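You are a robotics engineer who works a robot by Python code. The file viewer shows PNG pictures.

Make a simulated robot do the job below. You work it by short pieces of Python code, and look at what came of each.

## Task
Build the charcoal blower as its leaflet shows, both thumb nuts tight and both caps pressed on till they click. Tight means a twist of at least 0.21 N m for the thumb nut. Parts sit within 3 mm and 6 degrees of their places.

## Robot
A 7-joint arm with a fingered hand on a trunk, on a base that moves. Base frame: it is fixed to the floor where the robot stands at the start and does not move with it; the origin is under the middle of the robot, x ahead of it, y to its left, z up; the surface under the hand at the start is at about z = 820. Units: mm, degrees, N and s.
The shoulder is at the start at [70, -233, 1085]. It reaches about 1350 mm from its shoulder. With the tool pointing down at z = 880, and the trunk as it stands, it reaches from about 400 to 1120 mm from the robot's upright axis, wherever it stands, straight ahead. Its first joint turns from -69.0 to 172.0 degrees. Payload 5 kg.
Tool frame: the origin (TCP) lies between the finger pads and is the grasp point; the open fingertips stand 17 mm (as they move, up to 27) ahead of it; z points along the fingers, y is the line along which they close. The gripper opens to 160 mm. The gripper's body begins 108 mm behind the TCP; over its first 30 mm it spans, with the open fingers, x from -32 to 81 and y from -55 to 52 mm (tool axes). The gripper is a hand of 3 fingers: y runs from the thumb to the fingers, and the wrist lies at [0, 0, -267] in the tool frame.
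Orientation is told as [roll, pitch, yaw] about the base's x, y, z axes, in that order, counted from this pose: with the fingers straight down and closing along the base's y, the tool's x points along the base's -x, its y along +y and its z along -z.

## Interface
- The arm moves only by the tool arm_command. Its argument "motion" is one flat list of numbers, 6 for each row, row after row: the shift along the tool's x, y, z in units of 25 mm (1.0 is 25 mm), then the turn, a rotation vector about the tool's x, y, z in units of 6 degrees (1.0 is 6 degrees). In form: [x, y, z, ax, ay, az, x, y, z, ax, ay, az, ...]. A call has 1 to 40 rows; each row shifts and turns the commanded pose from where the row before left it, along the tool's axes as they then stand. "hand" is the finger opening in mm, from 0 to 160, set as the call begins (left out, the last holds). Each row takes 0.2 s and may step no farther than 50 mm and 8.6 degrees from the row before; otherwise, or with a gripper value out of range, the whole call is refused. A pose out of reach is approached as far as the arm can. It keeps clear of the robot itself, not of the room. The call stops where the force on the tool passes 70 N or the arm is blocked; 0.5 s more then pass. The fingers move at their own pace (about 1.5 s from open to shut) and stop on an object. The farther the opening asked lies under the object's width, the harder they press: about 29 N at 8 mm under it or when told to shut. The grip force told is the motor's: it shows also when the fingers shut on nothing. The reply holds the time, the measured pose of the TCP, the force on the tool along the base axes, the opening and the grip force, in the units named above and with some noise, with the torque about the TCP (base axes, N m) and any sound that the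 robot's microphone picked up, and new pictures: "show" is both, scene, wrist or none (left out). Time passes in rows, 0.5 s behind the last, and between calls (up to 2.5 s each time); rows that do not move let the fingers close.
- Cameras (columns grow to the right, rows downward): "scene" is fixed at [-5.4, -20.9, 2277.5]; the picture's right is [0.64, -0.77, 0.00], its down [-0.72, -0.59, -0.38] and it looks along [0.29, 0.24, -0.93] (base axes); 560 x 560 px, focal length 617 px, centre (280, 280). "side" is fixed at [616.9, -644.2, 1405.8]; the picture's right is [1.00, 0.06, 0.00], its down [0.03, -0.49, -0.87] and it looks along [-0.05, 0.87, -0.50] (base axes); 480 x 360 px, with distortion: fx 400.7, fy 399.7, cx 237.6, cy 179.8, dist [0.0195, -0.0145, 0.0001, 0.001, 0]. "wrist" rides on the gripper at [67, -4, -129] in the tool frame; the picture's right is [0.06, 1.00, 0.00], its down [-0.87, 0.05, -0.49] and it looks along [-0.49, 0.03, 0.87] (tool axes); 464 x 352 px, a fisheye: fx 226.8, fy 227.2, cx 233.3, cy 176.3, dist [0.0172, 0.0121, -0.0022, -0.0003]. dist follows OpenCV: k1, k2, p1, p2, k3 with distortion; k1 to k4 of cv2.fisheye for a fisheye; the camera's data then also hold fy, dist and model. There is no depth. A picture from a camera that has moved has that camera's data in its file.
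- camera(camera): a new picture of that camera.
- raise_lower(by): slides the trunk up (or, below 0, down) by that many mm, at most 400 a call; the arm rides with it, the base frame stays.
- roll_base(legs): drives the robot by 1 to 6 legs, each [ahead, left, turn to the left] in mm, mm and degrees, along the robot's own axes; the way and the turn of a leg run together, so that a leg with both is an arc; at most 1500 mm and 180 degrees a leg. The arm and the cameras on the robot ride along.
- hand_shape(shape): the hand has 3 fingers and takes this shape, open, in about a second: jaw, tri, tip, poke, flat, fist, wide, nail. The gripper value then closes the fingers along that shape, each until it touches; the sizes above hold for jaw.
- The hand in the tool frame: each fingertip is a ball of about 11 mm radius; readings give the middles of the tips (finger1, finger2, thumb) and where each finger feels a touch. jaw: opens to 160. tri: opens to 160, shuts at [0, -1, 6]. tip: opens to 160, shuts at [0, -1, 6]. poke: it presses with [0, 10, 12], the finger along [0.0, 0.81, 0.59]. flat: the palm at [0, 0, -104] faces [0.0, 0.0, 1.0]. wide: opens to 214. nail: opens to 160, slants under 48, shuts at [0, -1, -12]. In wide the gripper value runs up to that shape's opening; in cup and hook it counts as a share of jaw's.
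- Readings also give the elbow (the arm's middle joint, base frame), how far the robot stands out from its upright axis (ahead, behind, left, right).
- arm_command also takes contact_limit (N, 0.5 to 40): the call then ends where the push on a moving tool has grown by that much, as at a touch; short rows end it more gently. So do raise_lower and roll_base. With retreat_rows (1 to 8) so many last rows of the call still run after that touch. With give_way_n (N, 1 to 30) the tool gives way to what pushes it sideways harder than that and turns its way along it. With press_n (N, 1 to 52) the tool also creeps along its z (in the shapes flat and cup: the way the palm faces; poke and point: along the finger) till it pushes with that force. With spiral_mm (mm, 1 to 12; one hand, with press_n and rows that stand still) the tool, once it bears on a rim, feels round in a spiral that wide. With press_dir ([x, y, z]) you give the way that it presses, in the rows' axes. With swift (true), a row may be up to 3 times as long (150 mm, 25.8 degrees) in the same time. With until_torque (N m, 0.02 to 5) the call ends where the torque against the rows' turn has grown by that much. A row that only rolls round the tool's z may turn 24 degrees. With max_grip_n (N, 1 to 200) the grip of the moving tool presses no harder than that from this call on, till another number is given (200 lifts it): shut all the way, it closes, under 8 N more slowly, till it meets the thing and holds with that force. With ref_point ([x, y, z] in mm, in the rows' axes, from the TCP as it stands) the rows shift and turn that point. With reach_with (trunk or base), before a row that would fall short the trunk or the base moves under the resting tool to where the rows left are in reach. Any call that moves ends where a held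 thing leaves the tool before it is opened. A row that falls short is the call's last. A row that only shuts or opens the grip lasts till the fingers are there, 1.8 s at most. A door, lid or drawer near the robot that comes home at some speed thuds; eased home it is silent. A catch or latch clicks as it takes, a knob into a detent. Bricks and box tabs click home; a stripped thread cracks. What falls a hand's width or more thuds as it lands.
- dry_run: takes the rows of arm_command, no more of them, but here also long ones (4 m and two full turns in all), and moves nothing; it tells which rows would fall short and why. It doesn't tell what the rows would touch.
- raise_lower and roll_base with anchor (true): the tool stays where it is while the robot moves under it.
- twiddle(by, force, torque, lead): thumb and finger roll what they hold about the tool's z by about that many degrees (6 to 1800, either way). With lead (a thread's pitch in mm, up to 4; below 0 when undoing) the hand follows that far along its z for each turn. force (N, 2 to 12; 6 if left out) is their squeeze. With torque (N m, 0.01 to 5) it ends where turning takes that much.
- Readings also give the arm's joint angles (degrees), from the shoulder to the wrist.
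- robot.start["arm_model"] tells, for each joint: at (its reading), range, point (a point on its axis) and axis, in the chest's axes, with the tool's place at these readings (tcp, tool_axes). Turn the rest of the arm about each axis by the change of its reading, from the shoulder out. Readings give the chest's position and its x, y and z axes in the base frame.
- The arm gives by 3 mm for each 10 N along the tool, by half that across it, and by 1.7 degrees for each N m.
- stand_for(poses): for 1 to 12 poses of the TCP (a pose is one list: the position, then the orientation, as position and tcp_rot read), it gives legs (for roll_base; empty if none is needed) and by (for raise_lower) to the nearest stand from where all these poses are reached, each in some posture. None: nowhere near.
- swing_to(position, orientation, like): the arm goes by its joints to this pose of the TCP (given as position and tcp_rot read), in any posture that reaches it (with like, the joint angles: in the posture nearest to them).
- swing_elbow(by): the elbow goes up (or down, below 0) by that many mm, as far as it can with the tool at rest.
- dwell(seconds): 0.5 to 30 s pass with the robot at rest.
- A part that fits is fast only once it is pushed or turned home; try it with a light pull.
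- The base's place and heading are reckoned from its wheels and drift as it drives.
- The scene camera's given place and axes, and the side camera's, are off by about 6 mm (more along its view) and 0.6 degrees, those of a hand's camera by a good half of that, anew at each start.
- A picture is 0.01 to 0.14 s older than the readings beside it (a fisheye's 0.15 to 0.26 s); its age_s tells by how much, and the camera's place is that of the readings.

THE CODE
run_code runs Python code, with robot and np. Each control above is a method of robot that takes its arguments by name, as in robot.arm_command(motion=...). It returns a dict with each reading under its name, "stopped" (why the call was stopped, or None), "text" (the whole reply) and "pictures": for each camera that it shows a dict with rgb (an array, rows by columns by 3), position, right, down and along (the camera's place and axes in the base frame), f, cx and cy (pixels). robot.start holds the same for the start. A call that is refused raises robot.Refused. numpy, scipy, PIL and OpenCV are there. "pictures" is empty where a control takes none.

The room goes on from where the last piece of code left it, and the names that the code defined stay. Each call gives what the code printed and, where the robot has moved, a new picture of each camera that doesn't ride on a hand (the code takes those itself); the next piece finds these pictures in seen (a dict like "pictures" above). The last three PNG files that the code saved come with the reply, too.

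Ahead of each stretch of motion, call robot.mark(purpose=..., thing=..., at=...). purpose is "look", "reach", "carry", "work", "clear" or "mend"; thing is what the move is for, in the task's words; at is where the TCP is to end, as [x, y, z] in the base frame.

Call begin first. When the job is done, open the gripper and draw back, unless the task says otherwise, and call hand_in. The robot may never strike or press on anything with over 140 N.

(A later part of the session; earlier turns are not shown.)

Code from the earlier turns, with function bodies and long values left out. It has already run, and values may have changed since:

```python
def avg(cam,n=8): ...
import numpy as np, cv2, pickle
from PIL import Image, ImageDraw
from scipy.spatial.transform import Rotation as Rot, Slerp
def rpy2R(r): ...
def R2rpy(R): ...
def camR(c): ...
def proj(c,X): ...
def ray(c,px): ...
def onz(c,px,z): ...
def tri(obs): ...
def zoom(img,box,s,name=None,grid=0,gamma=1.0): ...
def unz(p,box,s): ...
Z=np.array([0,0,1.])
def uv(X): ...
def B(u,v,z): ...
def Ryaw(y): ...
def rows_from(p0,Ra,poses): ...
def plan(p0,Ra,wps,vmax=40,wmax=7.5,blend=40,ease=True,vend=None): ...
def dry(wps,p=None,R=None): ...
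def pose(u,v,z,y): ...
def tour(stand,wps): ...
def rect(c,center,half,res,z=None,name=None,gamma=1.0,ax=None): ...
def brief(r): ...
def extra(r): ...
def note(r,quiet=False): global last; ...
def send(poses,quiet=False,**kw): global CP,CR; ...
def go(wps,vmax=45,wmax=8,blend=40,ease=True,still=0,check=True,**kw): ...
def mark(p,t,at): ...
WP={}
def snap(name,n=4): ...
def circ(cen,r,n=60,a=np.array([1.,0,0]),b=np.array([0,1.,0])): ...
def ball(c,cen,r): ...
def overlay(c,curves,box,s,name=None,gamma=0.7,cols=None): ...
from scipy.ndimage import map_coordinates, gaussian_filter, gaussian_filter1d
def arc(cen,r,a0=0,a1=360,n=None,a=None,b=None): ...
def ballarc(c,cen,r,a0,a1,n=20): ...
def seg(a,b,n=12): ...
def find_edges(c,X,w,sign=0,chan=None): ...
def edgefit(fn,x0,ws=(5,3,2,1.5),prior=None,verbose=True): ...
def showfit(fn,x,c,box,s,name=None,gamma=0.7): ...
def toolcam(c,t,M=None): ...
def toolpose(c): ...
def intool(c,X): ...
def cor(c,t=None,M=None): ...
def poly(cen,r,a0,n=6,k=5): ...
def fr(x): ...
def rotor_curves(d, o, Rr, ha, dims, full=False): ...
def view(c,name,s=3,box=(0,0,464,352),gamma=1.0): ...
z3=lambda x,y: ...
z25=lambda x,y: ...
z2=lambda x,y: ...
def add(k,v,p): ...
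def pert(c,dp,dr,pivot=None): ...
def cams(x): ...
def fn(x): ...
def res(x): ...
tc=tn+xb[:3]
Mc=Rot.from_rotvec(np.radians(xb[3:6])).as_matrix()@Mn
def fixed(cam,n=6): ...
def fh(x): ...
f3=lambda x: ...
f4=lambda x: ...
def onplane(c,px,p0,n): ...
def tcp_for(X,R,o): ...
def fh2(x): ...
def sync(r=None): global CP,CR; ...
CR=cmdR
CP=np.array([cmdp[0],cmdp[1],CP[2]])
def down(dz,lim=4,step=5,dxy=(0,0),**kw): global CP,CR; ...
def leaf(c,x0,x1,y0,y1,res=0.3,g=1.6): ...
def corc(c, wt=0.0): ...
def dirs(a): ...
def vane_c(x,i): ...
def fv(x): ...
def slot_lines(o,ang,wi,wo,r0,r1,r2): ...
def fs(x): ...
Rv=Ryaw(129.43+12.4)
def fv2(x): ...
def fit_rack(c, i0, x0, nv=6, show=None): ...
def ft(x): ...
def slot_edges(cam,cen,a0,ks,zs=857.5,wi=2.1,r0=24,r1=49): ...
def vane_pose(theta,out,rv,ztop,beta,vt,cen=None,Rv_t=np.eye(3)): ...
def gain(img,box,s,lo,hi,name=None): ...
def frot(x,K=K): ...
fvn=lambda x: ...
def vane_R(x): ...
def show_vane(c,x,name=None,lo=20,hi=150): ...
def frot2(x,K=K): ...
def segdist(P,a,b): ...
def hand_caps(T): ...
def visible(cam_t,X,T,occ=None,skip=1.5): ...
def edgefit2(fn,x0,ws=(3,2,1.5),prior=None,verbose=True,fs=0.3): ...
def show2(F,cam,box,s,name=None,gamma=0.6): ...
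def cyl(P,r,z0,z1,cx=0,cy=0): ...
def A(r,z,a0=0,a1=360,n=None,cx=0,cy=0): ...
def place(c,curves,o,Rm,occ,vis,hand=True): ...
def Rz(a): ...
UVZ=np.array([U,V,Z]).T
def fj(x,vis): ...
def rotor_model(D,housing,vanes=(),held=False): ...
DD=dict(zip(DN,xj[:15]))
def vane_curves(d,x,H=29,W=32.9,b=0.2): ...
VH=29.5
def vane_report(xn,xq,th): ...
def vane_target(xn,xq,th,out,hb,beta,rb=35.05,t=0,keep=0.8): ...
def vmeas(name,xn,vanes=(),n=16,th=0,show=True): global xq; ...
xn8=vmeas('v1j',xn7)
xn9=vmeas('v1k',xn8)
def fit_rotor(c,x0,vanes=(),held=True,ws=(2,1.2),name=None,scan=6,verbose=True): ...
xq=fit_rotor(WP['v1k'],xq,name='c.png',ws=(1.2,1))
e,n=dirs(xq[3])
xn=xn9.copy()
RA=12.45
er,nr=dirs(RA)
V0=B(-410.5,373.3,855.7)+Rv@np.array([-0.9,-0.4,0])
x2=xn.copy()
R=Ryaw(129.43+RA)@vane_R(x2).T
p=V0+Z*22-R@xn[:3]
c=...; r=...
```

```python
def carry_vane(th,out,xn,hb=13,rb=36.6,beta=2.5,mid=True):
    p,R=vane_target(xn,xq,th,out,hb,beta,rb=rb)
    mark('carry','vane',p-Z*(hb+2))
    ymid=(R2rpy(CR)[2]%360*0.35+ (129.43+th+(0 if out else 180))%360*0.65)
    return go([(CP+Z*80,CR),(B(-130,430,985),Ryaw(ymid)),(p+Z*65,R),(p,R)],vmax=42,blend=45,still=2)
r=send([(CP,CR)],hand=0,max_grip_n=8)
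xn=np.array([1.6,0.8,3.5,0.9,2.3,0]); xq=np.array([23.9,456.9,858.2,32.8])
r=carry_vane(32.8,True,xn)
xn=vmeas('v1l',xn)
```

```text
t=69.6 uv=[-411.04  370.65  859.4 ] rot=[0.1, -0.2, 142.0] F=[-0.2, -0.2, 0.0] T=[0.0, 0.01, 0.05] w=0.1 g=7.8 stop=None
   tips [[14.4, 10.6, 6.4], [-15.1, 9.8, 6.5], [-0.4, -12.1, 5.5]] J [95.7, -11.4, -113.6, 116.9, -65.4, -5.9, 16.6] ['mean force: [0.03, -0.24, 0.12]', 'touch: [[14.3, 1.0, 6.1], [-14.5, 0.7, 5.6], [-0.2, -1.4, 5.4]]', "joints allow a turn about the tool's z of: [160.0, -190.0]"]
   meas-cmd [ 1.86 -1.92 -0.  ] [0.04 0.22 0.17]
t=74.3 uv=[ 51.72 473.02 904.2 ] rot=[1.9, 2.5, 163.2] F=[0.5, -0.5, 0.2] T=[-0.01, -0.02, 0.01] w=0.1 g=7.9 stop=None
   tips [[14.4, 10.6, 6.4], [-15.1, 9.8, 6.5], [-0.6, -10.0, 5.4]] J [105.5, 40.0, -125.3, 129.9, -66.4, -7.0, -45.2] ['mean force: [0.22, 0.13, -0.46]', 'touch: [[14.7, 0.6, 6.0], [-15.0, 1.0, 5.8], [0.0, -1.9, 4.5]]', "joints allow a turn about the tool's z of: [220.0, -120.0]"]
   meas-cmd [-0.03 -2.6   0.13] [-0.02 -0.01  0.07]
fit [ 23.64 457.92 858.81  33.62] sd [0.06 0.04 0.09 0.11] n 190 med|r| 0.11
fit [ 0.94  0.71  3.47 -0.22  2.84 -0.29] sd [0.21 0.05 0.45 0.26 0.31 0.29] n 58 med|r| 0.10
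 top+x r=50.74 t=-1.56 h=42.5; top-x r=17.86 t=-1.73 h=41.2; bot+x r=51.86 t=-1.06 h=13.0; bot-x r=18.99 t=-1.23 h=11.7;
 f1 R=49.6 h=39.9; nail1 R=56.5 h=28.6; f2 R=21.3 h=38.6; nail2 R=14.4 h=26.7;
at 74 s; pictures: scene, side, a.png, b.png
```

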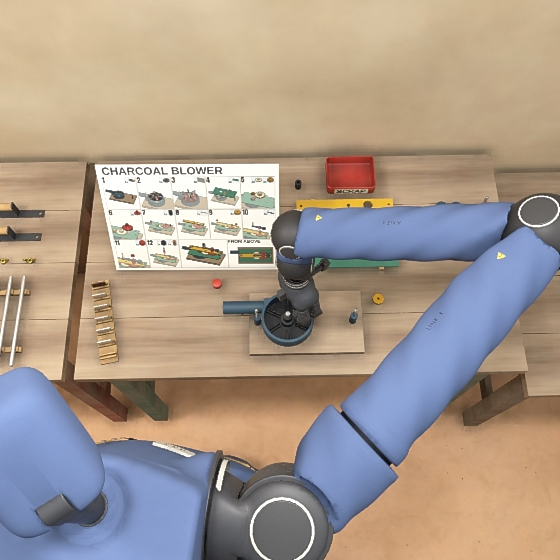

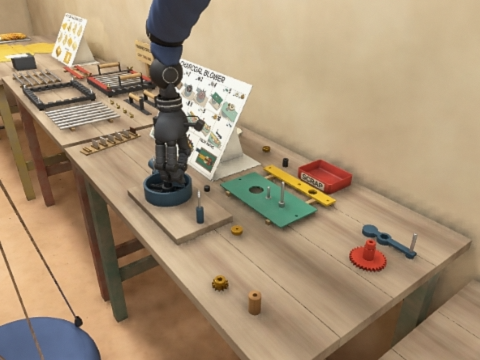

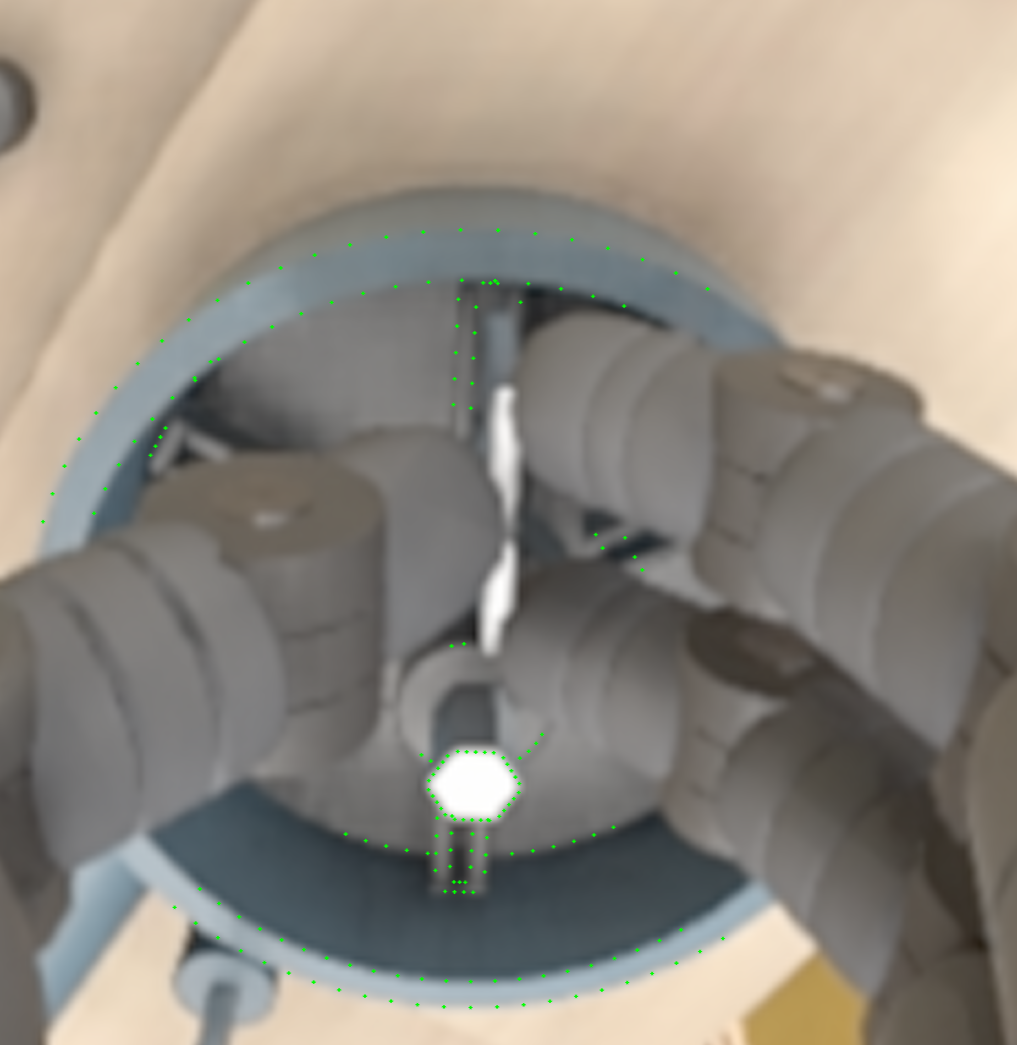

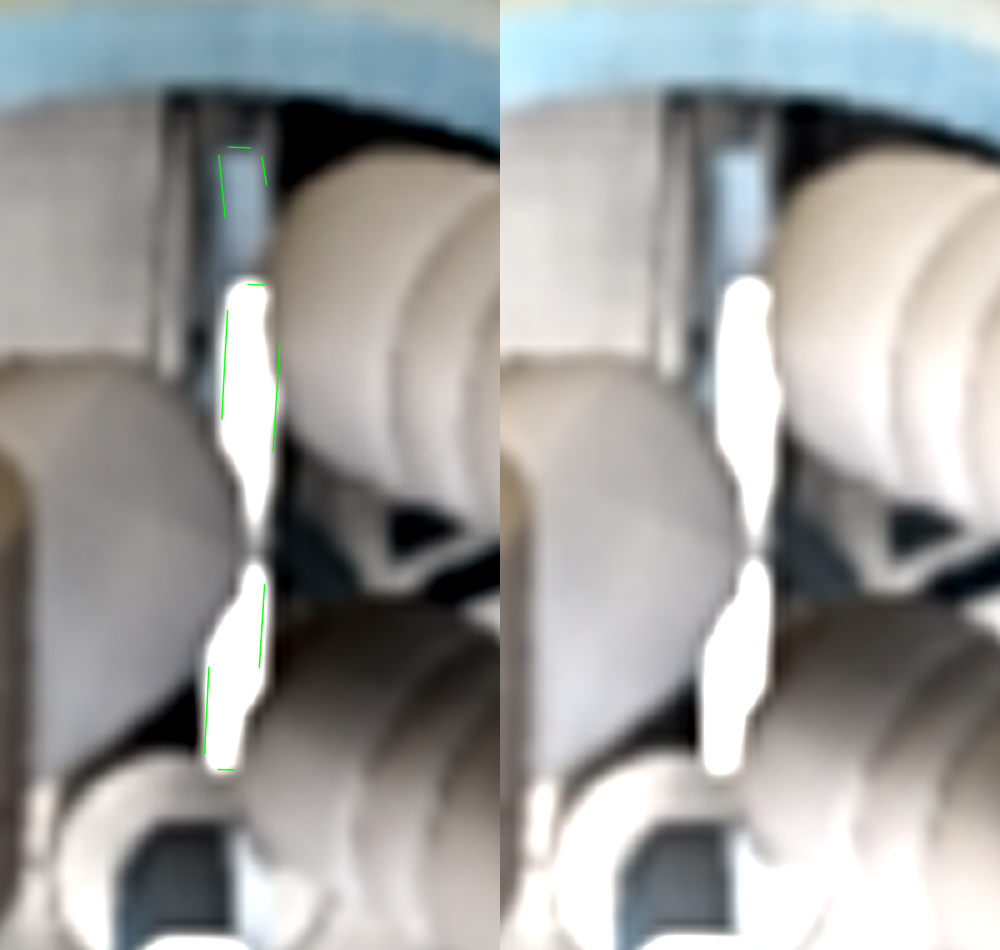

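```python
def vstate(xn,th):
    Rr=vane_R(xn); e,n=dirs(xq[3]+th); o=B(xq[0],xq[1],xq[2]); out=[]
    for sx in (16.45,-16.45):
        X=CP+CR@(xn[:3]+Rr[:,0]*sx+Rr[:,2]*VH)-o; out.append([X@e,X@n,X[2]])
    out=np.array(sorted(out)); return out   # inner, outer
def vstep(xn,th,hi,rb=35.5,lim=1.5,step=1.5,tb=0.0,yaw=True):
    global CP,CR
    S=vstate(xn,th); e,n=dirs(xq[3]+th)
    dr=rb-S[:,0].mean(); dt=tb-S[:,1].mean(); dyaw=-np.degrees((S[1,1]-S[0,1])/33) if yaw else 0; dz=S[0,2]-hi
    print('step dr %.2f dt %.2f dyaw %.2f dz %.1f'%(dr,dt,dyaw,dz))
    N=max(2,int(np.ceil(dz/step))); p0,R0_=CP.copy(),CR.copy(); ps=[]
    for i in range(N):
        s=min(1,(i+1)/2); ps.append((p0+(e*dr+n*dt)*s-Z*dz*(i+1)/N,Rz(dyaw*s)@R0_))
    r=send(ps+[ps[-1]],contact_limit=lim)
    if r['stopped']:
        c=robot.camera(camera='wrist')['pictures']['wrist']; p,R=toolpose(c); CP[2]=(p[2]+r['position'][2])/2
    return r
r=vstep(xn,0,2.0,rb=35.7,lim=2,step=2)
xn=vmeas('v1m',xn)
```

```text
step dr 0.27 dt 1.15 dyaw -0.30 dz 9.7
t=75.7 uv=[ 50.2  475.57 894.9 ] rot=[1.9, 2.5, 163.2] F=[0.6, 0.2, -1.3] T=[0.01, -0.04, 0.0] w=0.1 g=8.1 stop=None
   tips [[14.4, 10.6, 6.4], [-15.1, 9.8, 6.5], [-0.6, -10.0, 5.4]] J [104.6, 39.7, -125.5, 129.3, -66.0, -7.7, -45.6] ['touch: [[15.0, 0.7, 6.5], [-15.6, 1.3, 5.9], [0.7, -1.6, 4.8]]', "joints allow a turn about the tool's z of: [220.0, -130.0]"]
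   meas-cmd [-1.15 -1.16  0.58] [-0.02 -0.01  0.37]
fit [ 24.59 457.32 857.07  33.21] sd [0.06 0.04 0.08 0.1 ] n 184 med|r| 0.10
fit [ 1.28  0.72  2.56 -0.12  3.88 -0.27] sd [0.21 0.05 0.46 0.25 0.39 0.29] n 58 med|r| 0.14
 top+x r=50.84 t=0.88 h=35.4; top-x r=17.97 t=0.70 h=34.1; bot+x r=51.98 t=1.91 h=6.0; bot-x r=19.11 t=1.73 h=4.7;
 f1 R=49.0 h=31.9; nail1 R=56.0 h=20.6; f2 R=20.1 h=30.6; nail2 R=13.1 h=18.7;
at 76 s; pictures: scene, side, a.png, b.png
```

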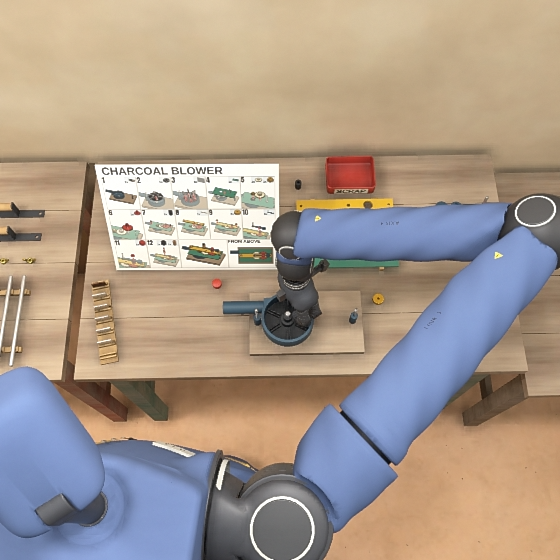

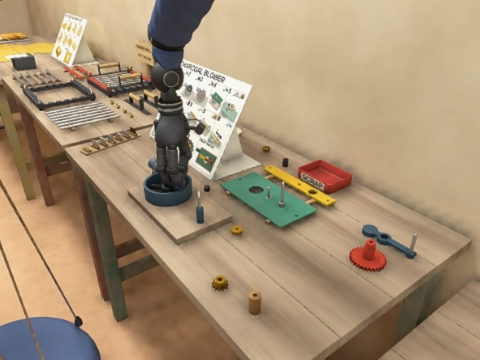

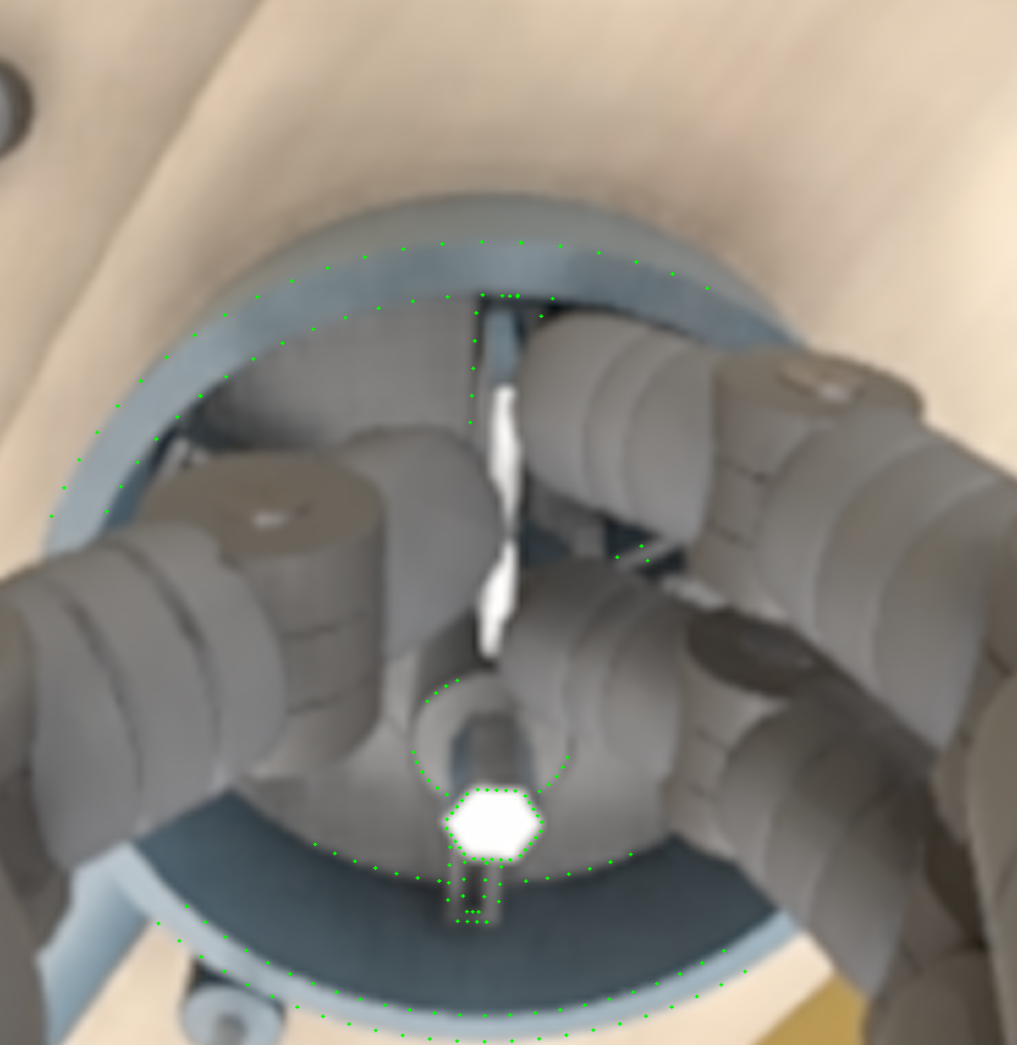

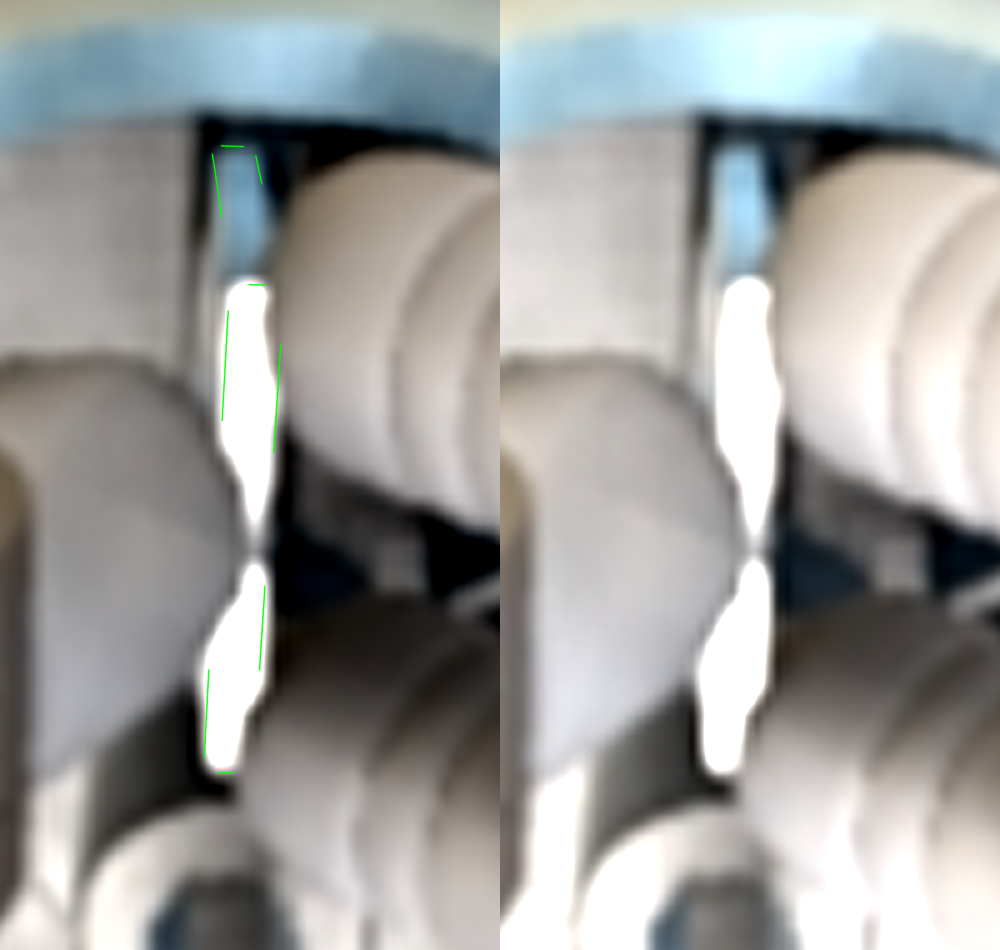

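```python
xn=np.array([1.1,0.71,3.1,-0.15,2.9,-0.28]); vane_report(xn,xq,xq[3])
r=vstep(xn,0,1.2,rb=35.5,lim=2,step=1.5,tb=0.15,yaw=False)
x_=vmeas('v1n',xn); vane_report(xn,xq,xq[3])
```

```text
top+x r=50.69 t=0.88 h=34.9; top-x r=17.81 t=0.68 h=33.6; bot+x r=51.82 t=1.41 h=5.4; bot-x r=18.95 t=1.21 h=4.1;
 f1 R=49.0 h=31.9; nail1 R=56.0 h=20.6; f2 R=20.1 h=30.6; nail2 R=13.1 h=18.7;
step dr 0.12 dt -1.16 dyaw 0.00 dz 2.9
t=76.6 uv=[ 52.25 473.5  891.9 ] rot=[1.9, 2.5, 163.3] F=[0.4, 0.3, -1.2] T=[0.01, 0.0, -0.03] w=0.1 g=8.3 stop=None
   tips [[14.4, 10.6, 6.4], [-15.1, 9.8, 6.5], [-0.6, -10.0, 5.4]] J [104.3, 39.9, -125.6, 129.3, -65.9, -8.1, -45.7] ['touch: [[15.3, 1.4, 6.9], [-14.9, 1.1, 4.6], [0.1, -2.4, 4.6]]', "joints allow a turn about the tool's z of: [220.0, -120.0]"]
   meas-cmd [ 0.17 -2.33  0.5 ] [-0.02 -0.01  0.47]
fit [ 24.15 457.78 857.5   33.07] sd [0.06 0.04 0.08 0.11] n 190 med|r| 0.11
fit [ 6.03  0.6  -7.57 -1.11  6.25  7.99] sd [1.32 0.05 2.8  0.32 0.49 2.08] n 52 med|r| 0.11
 top+x r=55.12 t=-0.21 h=44.7; top-x r=22.77 t=-0.67 h=38.7; bot+x r=60.44 t=2.12 h=15.8; bot-x r=28.09 t=1.66 h=9.8;
 f1 R=49.5 h=28.6; nail1 R=56.5 h=17.3; f2 R=21.1 h=27.3; nail2 R=14.1 h=15.4;
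 top+x r=50.92 t=-0.79 h=31.5; top-x r=18.05 t=-1.06 h=30.2; bot+x r=52.05 t=-0.26 h=2.0; bot-x r=19.18 t=-0.53 h=0.8;
 f1 R=49.5 h=28.6; nail1 R=56.5 h=17.3; f2 R=21.1 h=27.3; nail2 R=14.1 h=15.4;
at 77 s; pictures: scene, side, a.png, b.png
```

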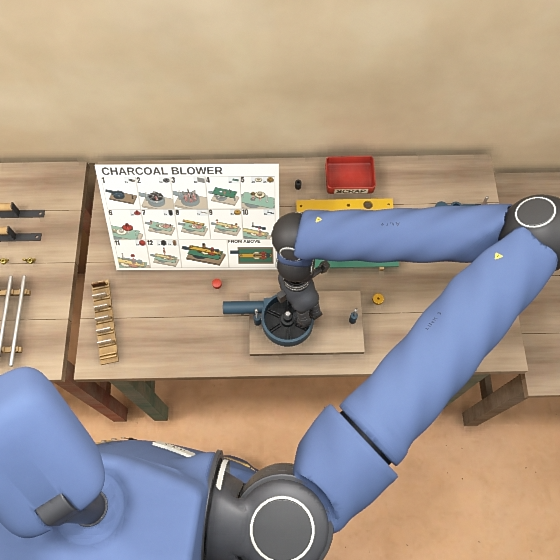

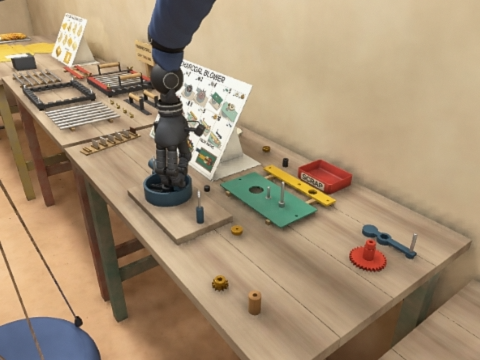

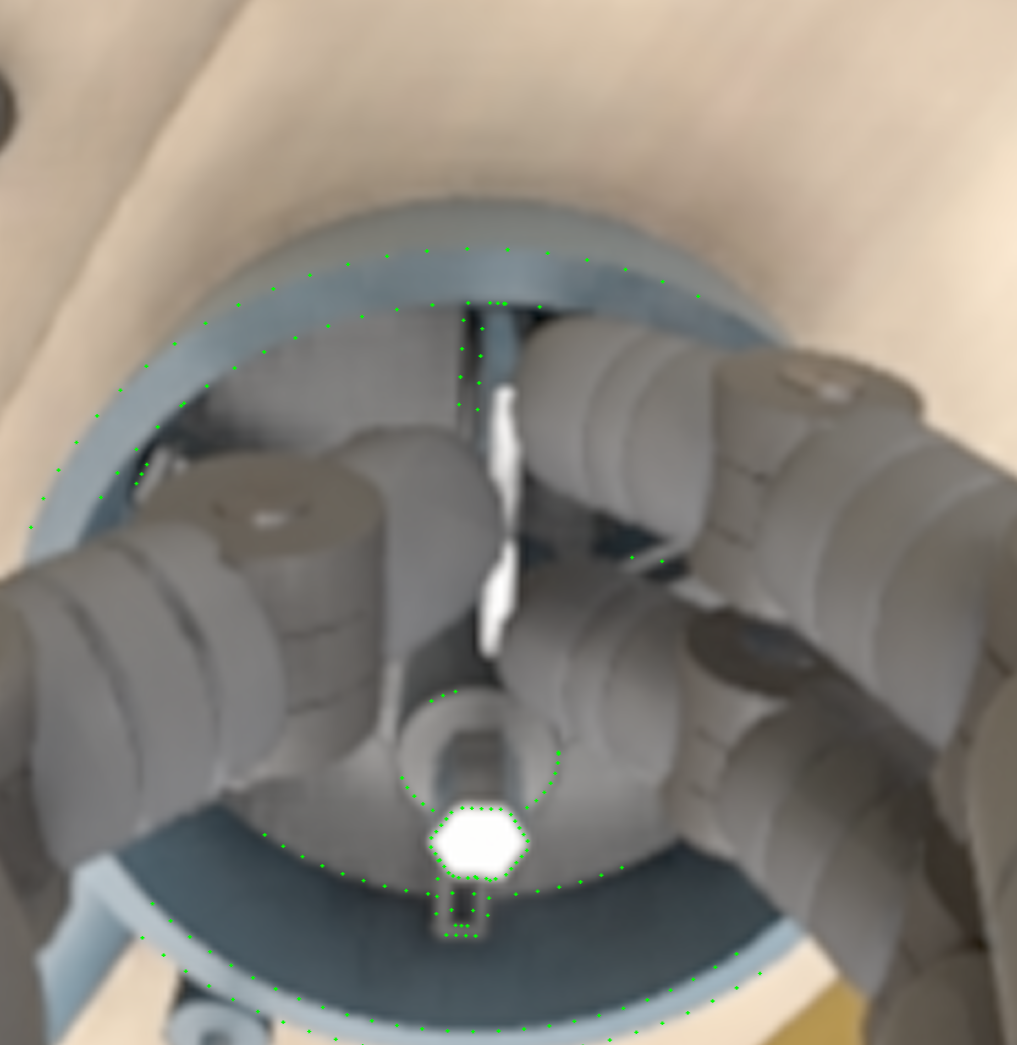

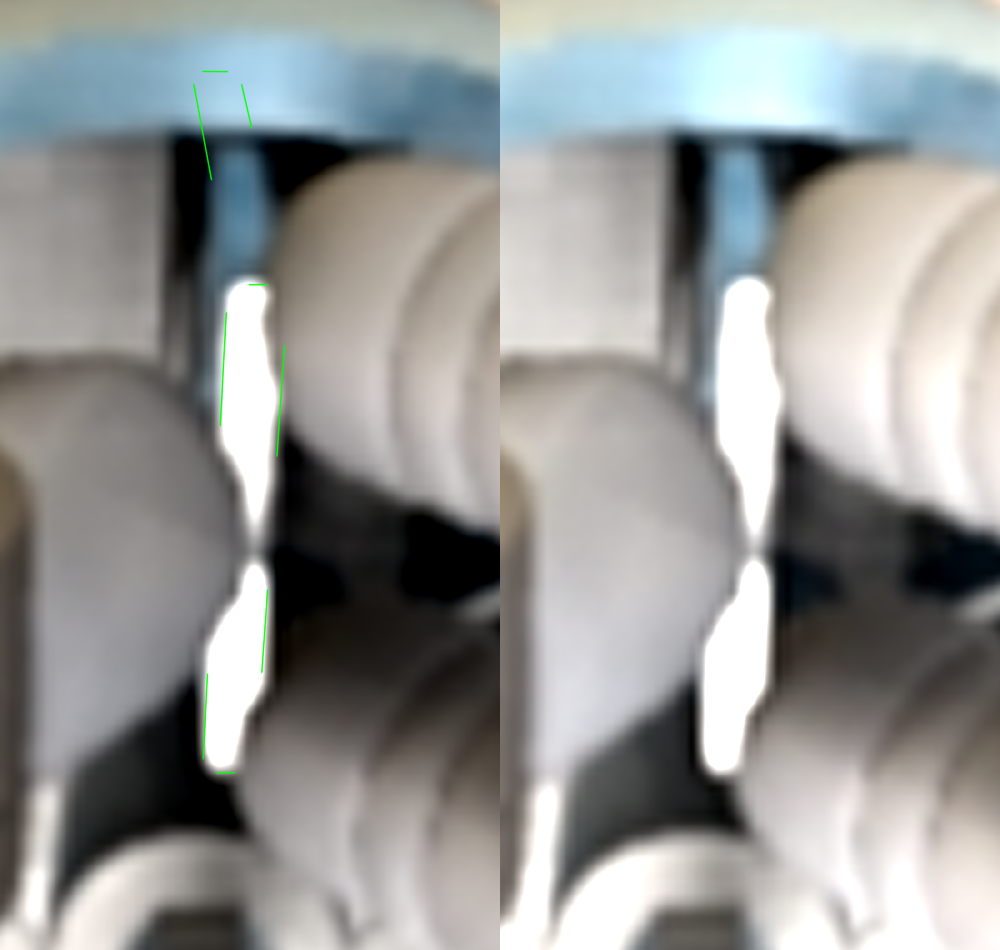

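```python
e,n=dirs(xq[3])
r=down(7,lim=3,step=1.2,dxy=tuple(uv(0.1*n-0.15*e)[:2]))
def vmeas2(name,xn,vanes=(),n=12,th=0):
    global xq
    c=snap(name,n); xq=fit_rotor(c,xq,vanes,name='a.png',scan=4)
    a=show_vane(c,xn,None,20,110); b=gain(c['rgb'],(207,112,257,207),10,10,130); Image.fromarray(np.hstack([a,b])).save('b.png')
    vane_report(xn,xq,xq[3]+th)
vmeas2('v1o',xn)
```

```text
t=78.4 uv=[ 51.05 474.87 887.  ] rot=[1.9, 2.6, 163.0] F=[-0.4, 2.0, -0.1] T=[-0.03, -0.03, 0.02] w=0.1 g=7.9 stop=stopped in row 6: the force on the tool changed by as much as was asked; the commanded pose now lies on the row's line, as far along as the tool got
   tips [[15.2, 8.2, 6.7], [-15.1, 9.8, 6.5], [-0.6, -10.0, 5.4]] J [103.7, 39.7, -125.7, 129.0, -65.8, -8.7, -45.8] ['touch: [[18.7, 7.7, 7.2], [-16.9, 0.5, 4.7], [0.4, -2.2, 4.6]]', "joints allow a turn about the tool's z of: [220.0, -120.0]", "stopped in row 6: the force on the tool changed by as much as was asked; the commanded pose now lies on the row's line, as far along as the tool got"]
   meas-cmd [-0.85 -0.95  2.6 ] [-0.05 -0.1   0.17]
fit [ 24.92 457.56 858.38  33.85] sd [0.06 0.04 0.08 0.12] n 197 med|r| 0.10
 top+x r=50.25 t=-0.76 h=25.6; top-x r=17.37 t=-0.59 h=24.3; bot+x r=51.38 t=-0.25 h=-3.9; bot-x r=18.51 t=-0.07 h=-5.1;
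 f1 R=48.7 h=22.7; nail1 R=55.7 h=11.4; f2 R=20.1 h=21.4; nail2 R=13.2 h=9.5;
at 78 s; pictures: scene, side, a.png, b.png
```

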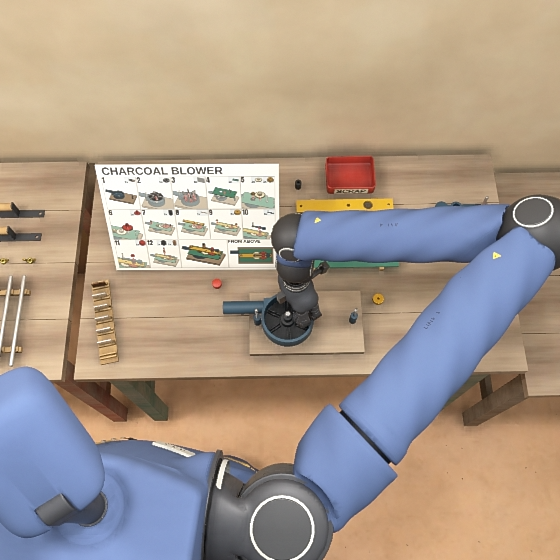

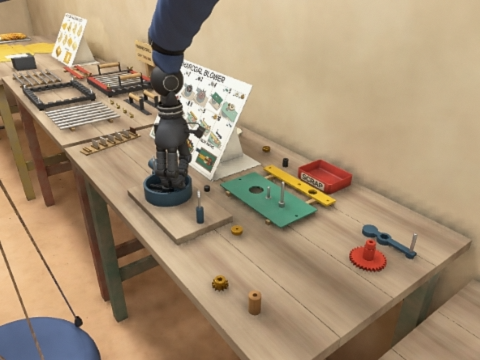

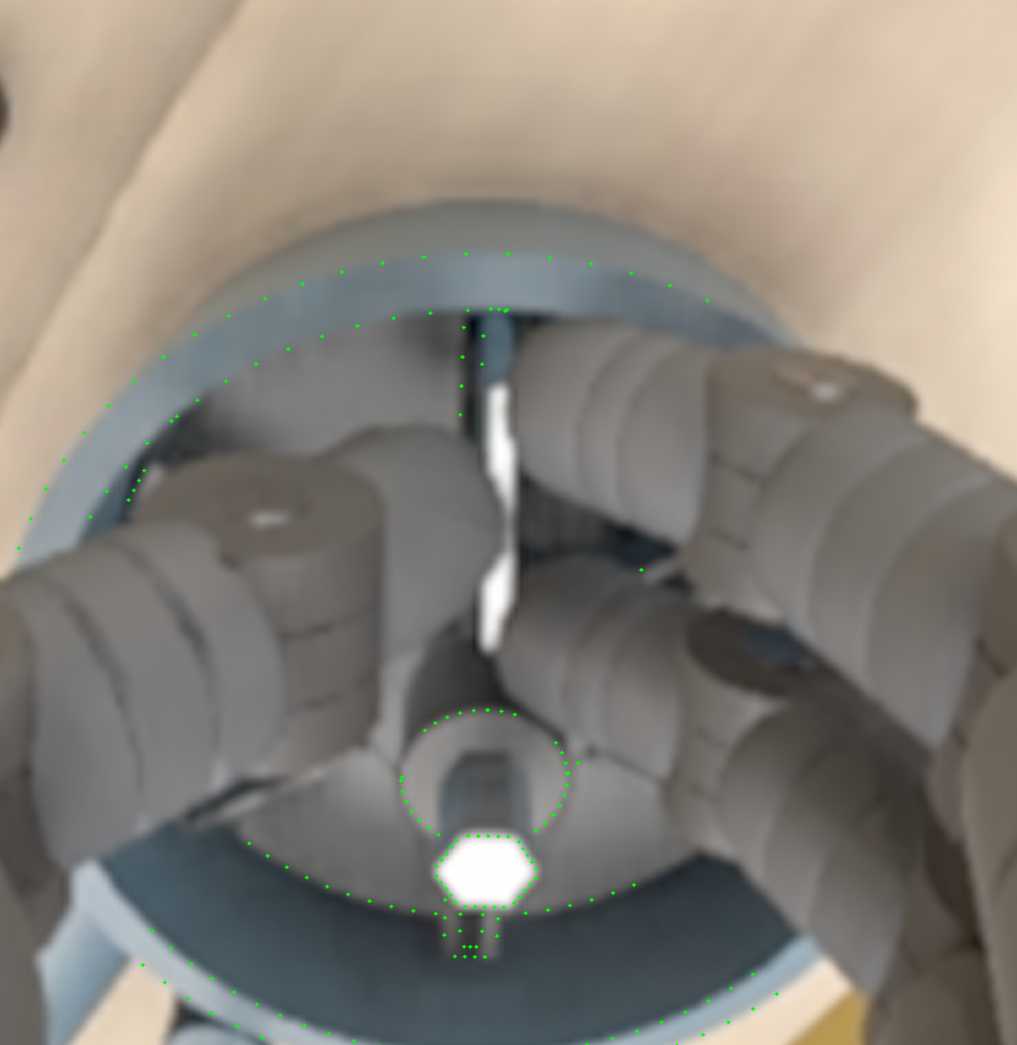

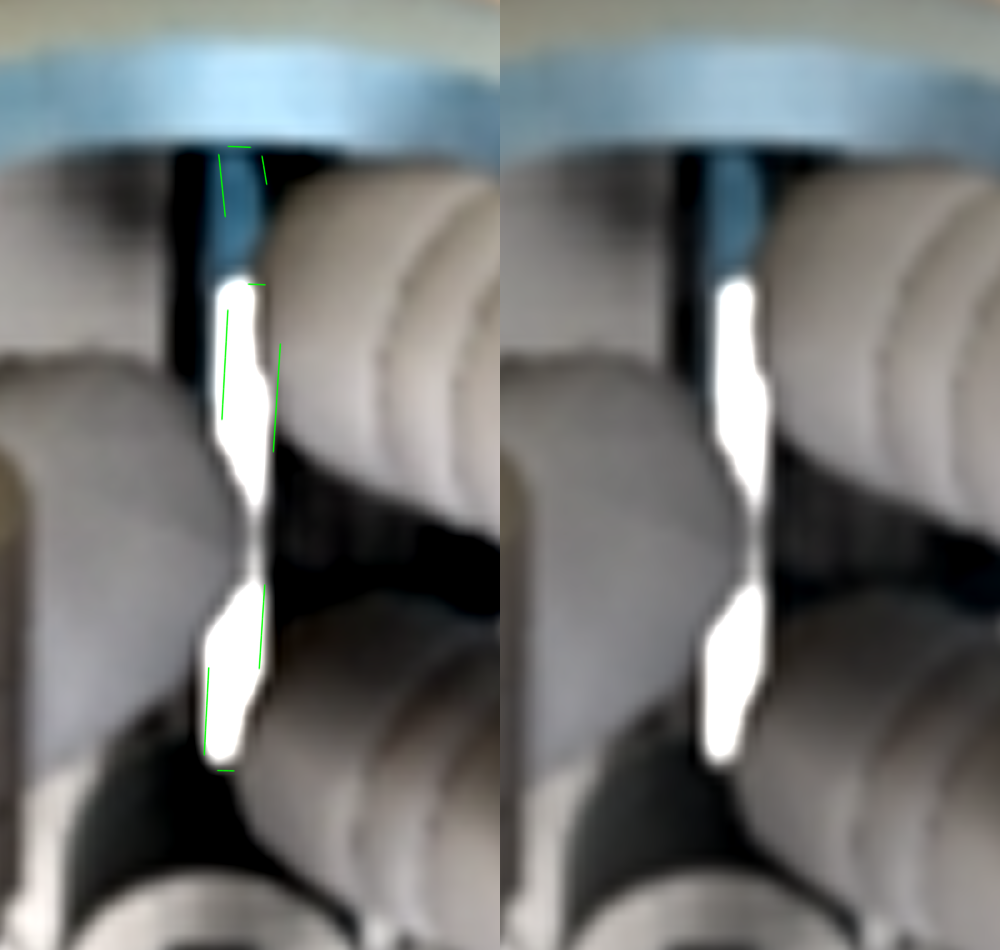

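```python
mark('clear','vane',CP+Z*40)
r=send([(CP+Z*1.5,CR)],quiet=True)
r=send([(CP,CR)],hand=6)
c=snap('v1p',12); a=gain(c['rgb'],(187,102,277,207),8,10,160)
r=go([(CP+Z*45,CR)],vmax=22,hand=9)
c=snap('v1q',12); b=zoom(c['rgb'],(160,85,304,211),840/126,gamma=0.6); Image.fromarray(np.hstack([a,b[:840]])).save('b.png')
xq=fit_rotor(c,xq,(0,),held=False,name='a.png')
```

```text
t=80.1 uv=[ 50.97 473.51 886.5 ] rot=[1.9, 2.4, 162.8] F=[-2.0, 1.4, 0.1] T=[0.01, -0.02, 0.01] w=4.7 g=0.1 stop=None
   tips [[15.2, 11.7, 5.9], [-14.6, 12.2, 6.2], [0.4, -14.4, 4.7]] J [103.8, 39.8, -125.5, 129.1, -65.8, -8.4, -45.4] ['mean force: [-0.11, 0.65, 0.04]', 'touch: [[23.8, 15.7, 9.6], -, -]', "joints allow a turn about the tool's z of: [220.0, -120.0]"]
   meas-cmd [-0.93 -2.31 -1.37] [ 0.01  0.09 -0.03]
t=81.3 uv=[ 51.91 475.45 932.4 ] rot=[1.9, 2.4, 162.8] F=[-0.2, 0.4, 0.1] T=[0.0, 0.02, 0.04] w=8.5 g=0.0 stop=None
   tips [[15.3, 14.4, 6.2], [-15.2, 15.4, 5.5], [0.4, -17.1, 5.2]] J [107.5, 40.9, -123.3, 131.1, -68.4, -4.3, -44.2] ["joints allow a turn about the tool's z of: [210.0, -130.0]"]
   meas-cmd [ 0.02 -0.37 -0.47] [ 0.01  0.09 -0.03]
fit [ 24.49 457.49 861.76  34.46] sd [0.06 0.05 0.12 0.13] n 209 med|r| 0.13
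at 81 s; pictures: scene, side, b.png, a.png
```

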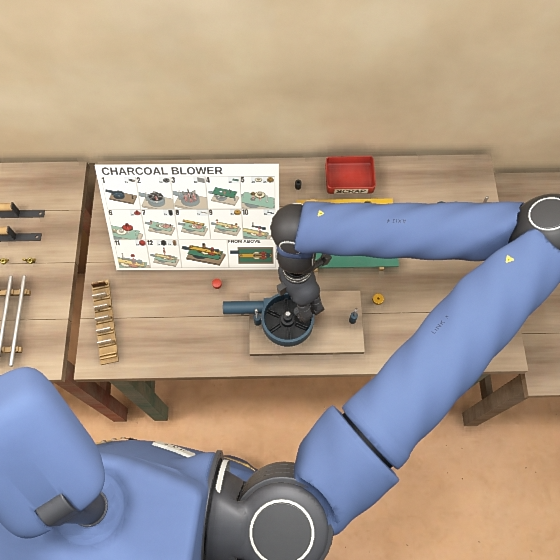

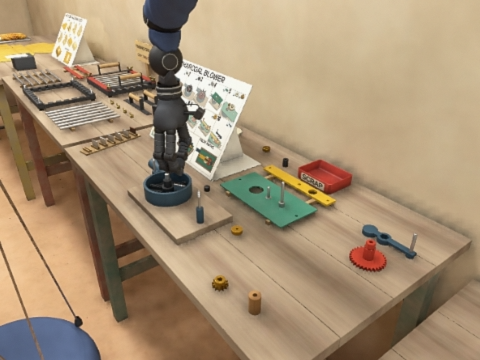

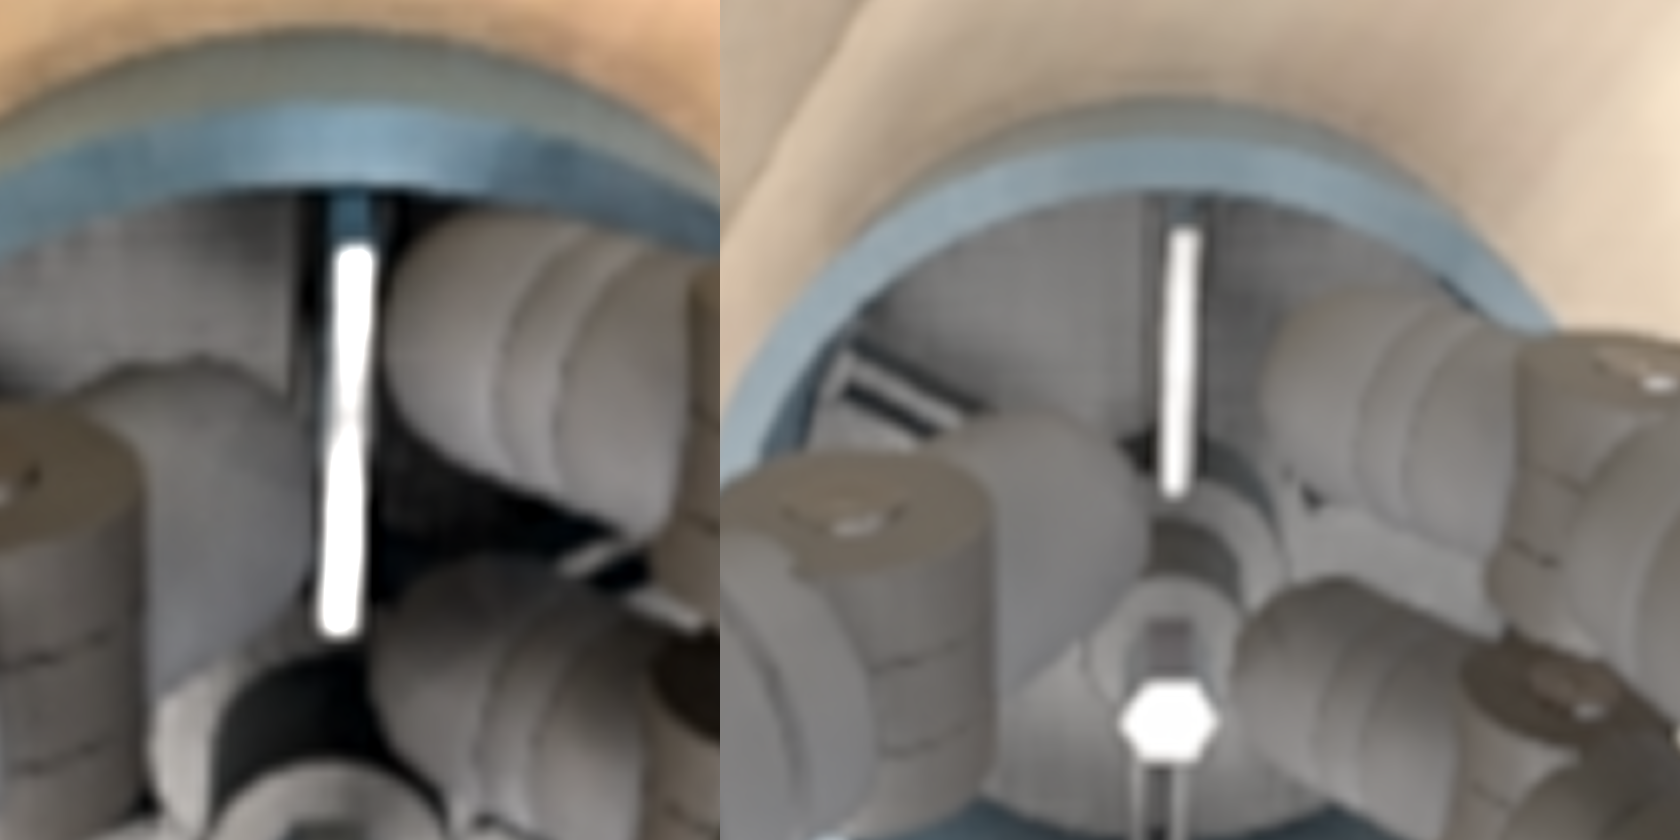

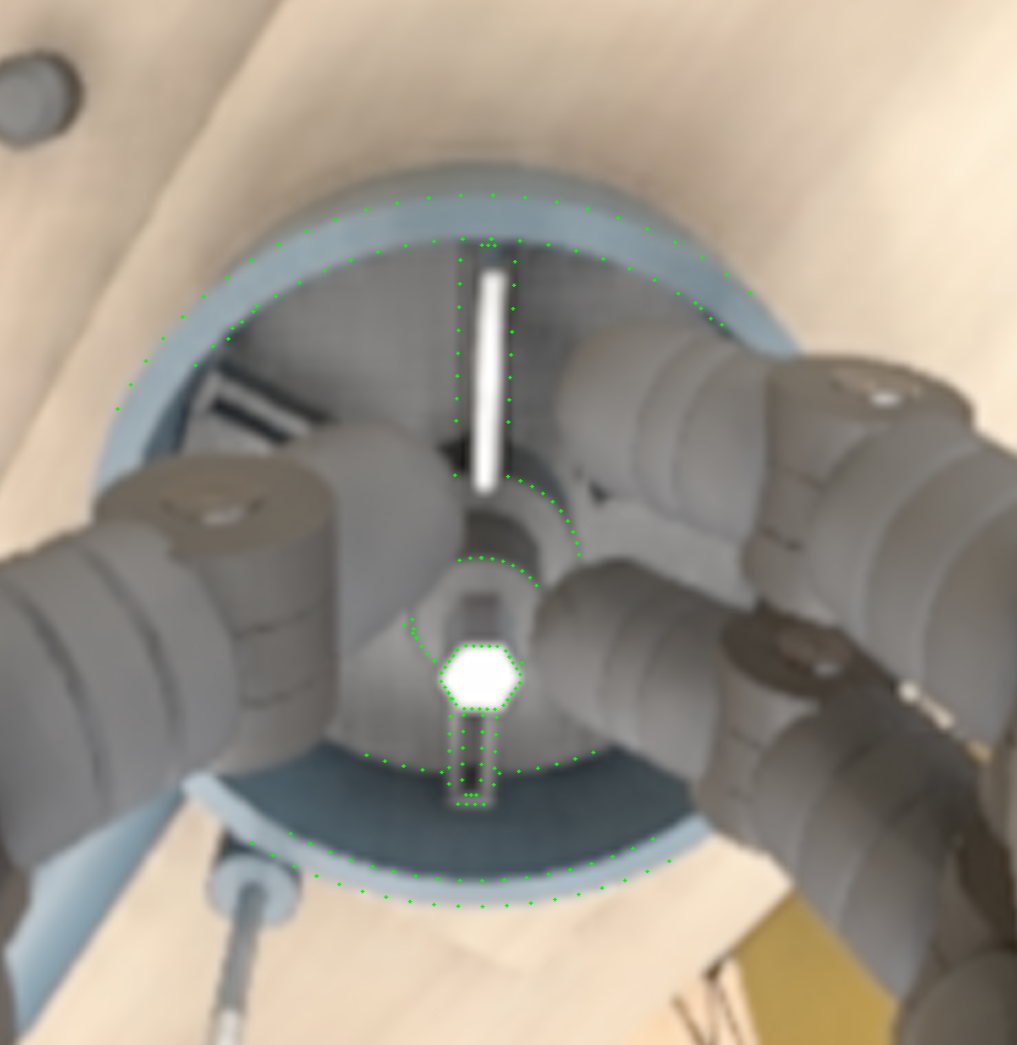

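```python
def vane_top(c,xq,k,x0=(35.3,0,0,18.8,0),W=33.3,name=None,verbose=True):
    # r centre, t, yaw, height, pitch of a seated vane's top edge
    def f(x,vis):
        Q=Rz(x[2])@Rot.from_euler('y',x[4],degrees=True).as_matrix(); o=np.array([x[0],x[1],x[3]]); w=W/2
        L=[seg([-w+2,s*1.65,0],[w-2,s*1.65,0],14) for s in (1,-1)]+[seg([s*w,-.7,0],[s*w,.7,0],5) for s in (1,-1)]
        cv,occ=rotor_model(DD,True)
        return place(c,[(l@Q.T+o)@Rz(60*k).T for l in L],B(*xq[:3]),UVZ@Rz(xq[3]),occ,vis)
    return edgefit2(f,x0,ws=(3,1.5,1),prior=[3,2,3,6,0.3],verbose=verbose)
vane_top(WP['v1q'],xq,0)
PH=xq[3]
def pick_vane(i,sg):
    global CP,CR
    Vi=V0+nr*30*i; want=np.array([sg*1.8+0.4,-0.3,3.6])
    ph=Vi-Rv@(want+[0,0,17])
    mark('reach','vane',ph-Z*17)
    ymid=R2rpy(CR)[2]%360*0.4+141.8*0.6
    r=go([(np.array([CP[0],CP[1],975]),CR),(B(-200,430,975),Ryaw(ymid)),(ph+Z*55,Rv),(ph,Rv)],vmax=45,blend=50,still=2,hand=8,quiet=True)
    c=snap(f'p{i}a',8); xk=fit_rack(c,i,list(want+[0,0,17])+[0,33,0],show='c.png')
    d=xk[:3]-want; d[1]-=xk[5]; print('offset',d)
    assert np.abs(d[:2]).max()<4 and abs(d[2]-17)<3
    sh=CR@np.array([d[0]*0.85,d[1]*0.85,0])
    r=down(d[2],lim=2.5,step=4,dxy=tuple(uv(sh)[:2]),quiet=True)
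    assert not r['stopped'],r['text']
    r=send([(CP,CR)],hand=0,max_grip_n=8)
    c=snap(f'p{i}b',8); d_=toolcam(c,tc,Mc)
    x=edgefit(lambda x:vane_curves(d_,x)[:6],[sg*1.3,0.7,3.4,0,2.8,0],ws=(3,1.5,1),prior=[3,2,2,3,0.1,0.1]); show_vane(c,x,'b.png',20,255)
    return x
xn=pick_vane(1,1)
```

```text
fit [36.63 -0.29 -0.06 23.09 -0.01] sd [0.27 0.06 0.35 0.87 0.3 ] n 43 med|r| 0.10
fit [ 3.85 -0.23 20.46 -0.35 32.91 -0.09] sd [0.12 0.12 0.19 0.06 0.13 0.13] n 150 med|r| 0.12
offset [ 1.65  0.16 16.86]
t=87.7 uv=[-418.64  400.6   858.7 ] rot=[-0.1, 0.0, 141.7] F=[0.2, -0.1, -1.1] T=[0.0, 0.02, -0.02] w=0.0 g=8.0 stop=None
   tips [[15.1, 10.1, 6.0], [-14.3, 11.0, 5.1], [0.6, -11.5, 3.7]] J [95.3, -10.5, -113.0, 113.7, -66.0, -4.7, 13.3] ['mean force: [0.07, -0.09, 0.49]', 'touch: [[14.7, 1.7, 5.7], [-14.8, 2.6, 5.6], [0.0, -0.8, 4.5]]', "joints allow a turn about the tool's z of: [160.0, -190.0]"]
   meas-cmd [-0.03 -1.59 -0.74] [ 0.08 -0.06 -0.13]
fit [ 0.64  0.81  4.06 -0.74  2.8   0.  ] sd [0.27 0.04 0.57 0.23 0.1  0.1 ] n 44 med|r| 0.10
at 88 s; pictures: scene, side, c.png, b.png
```

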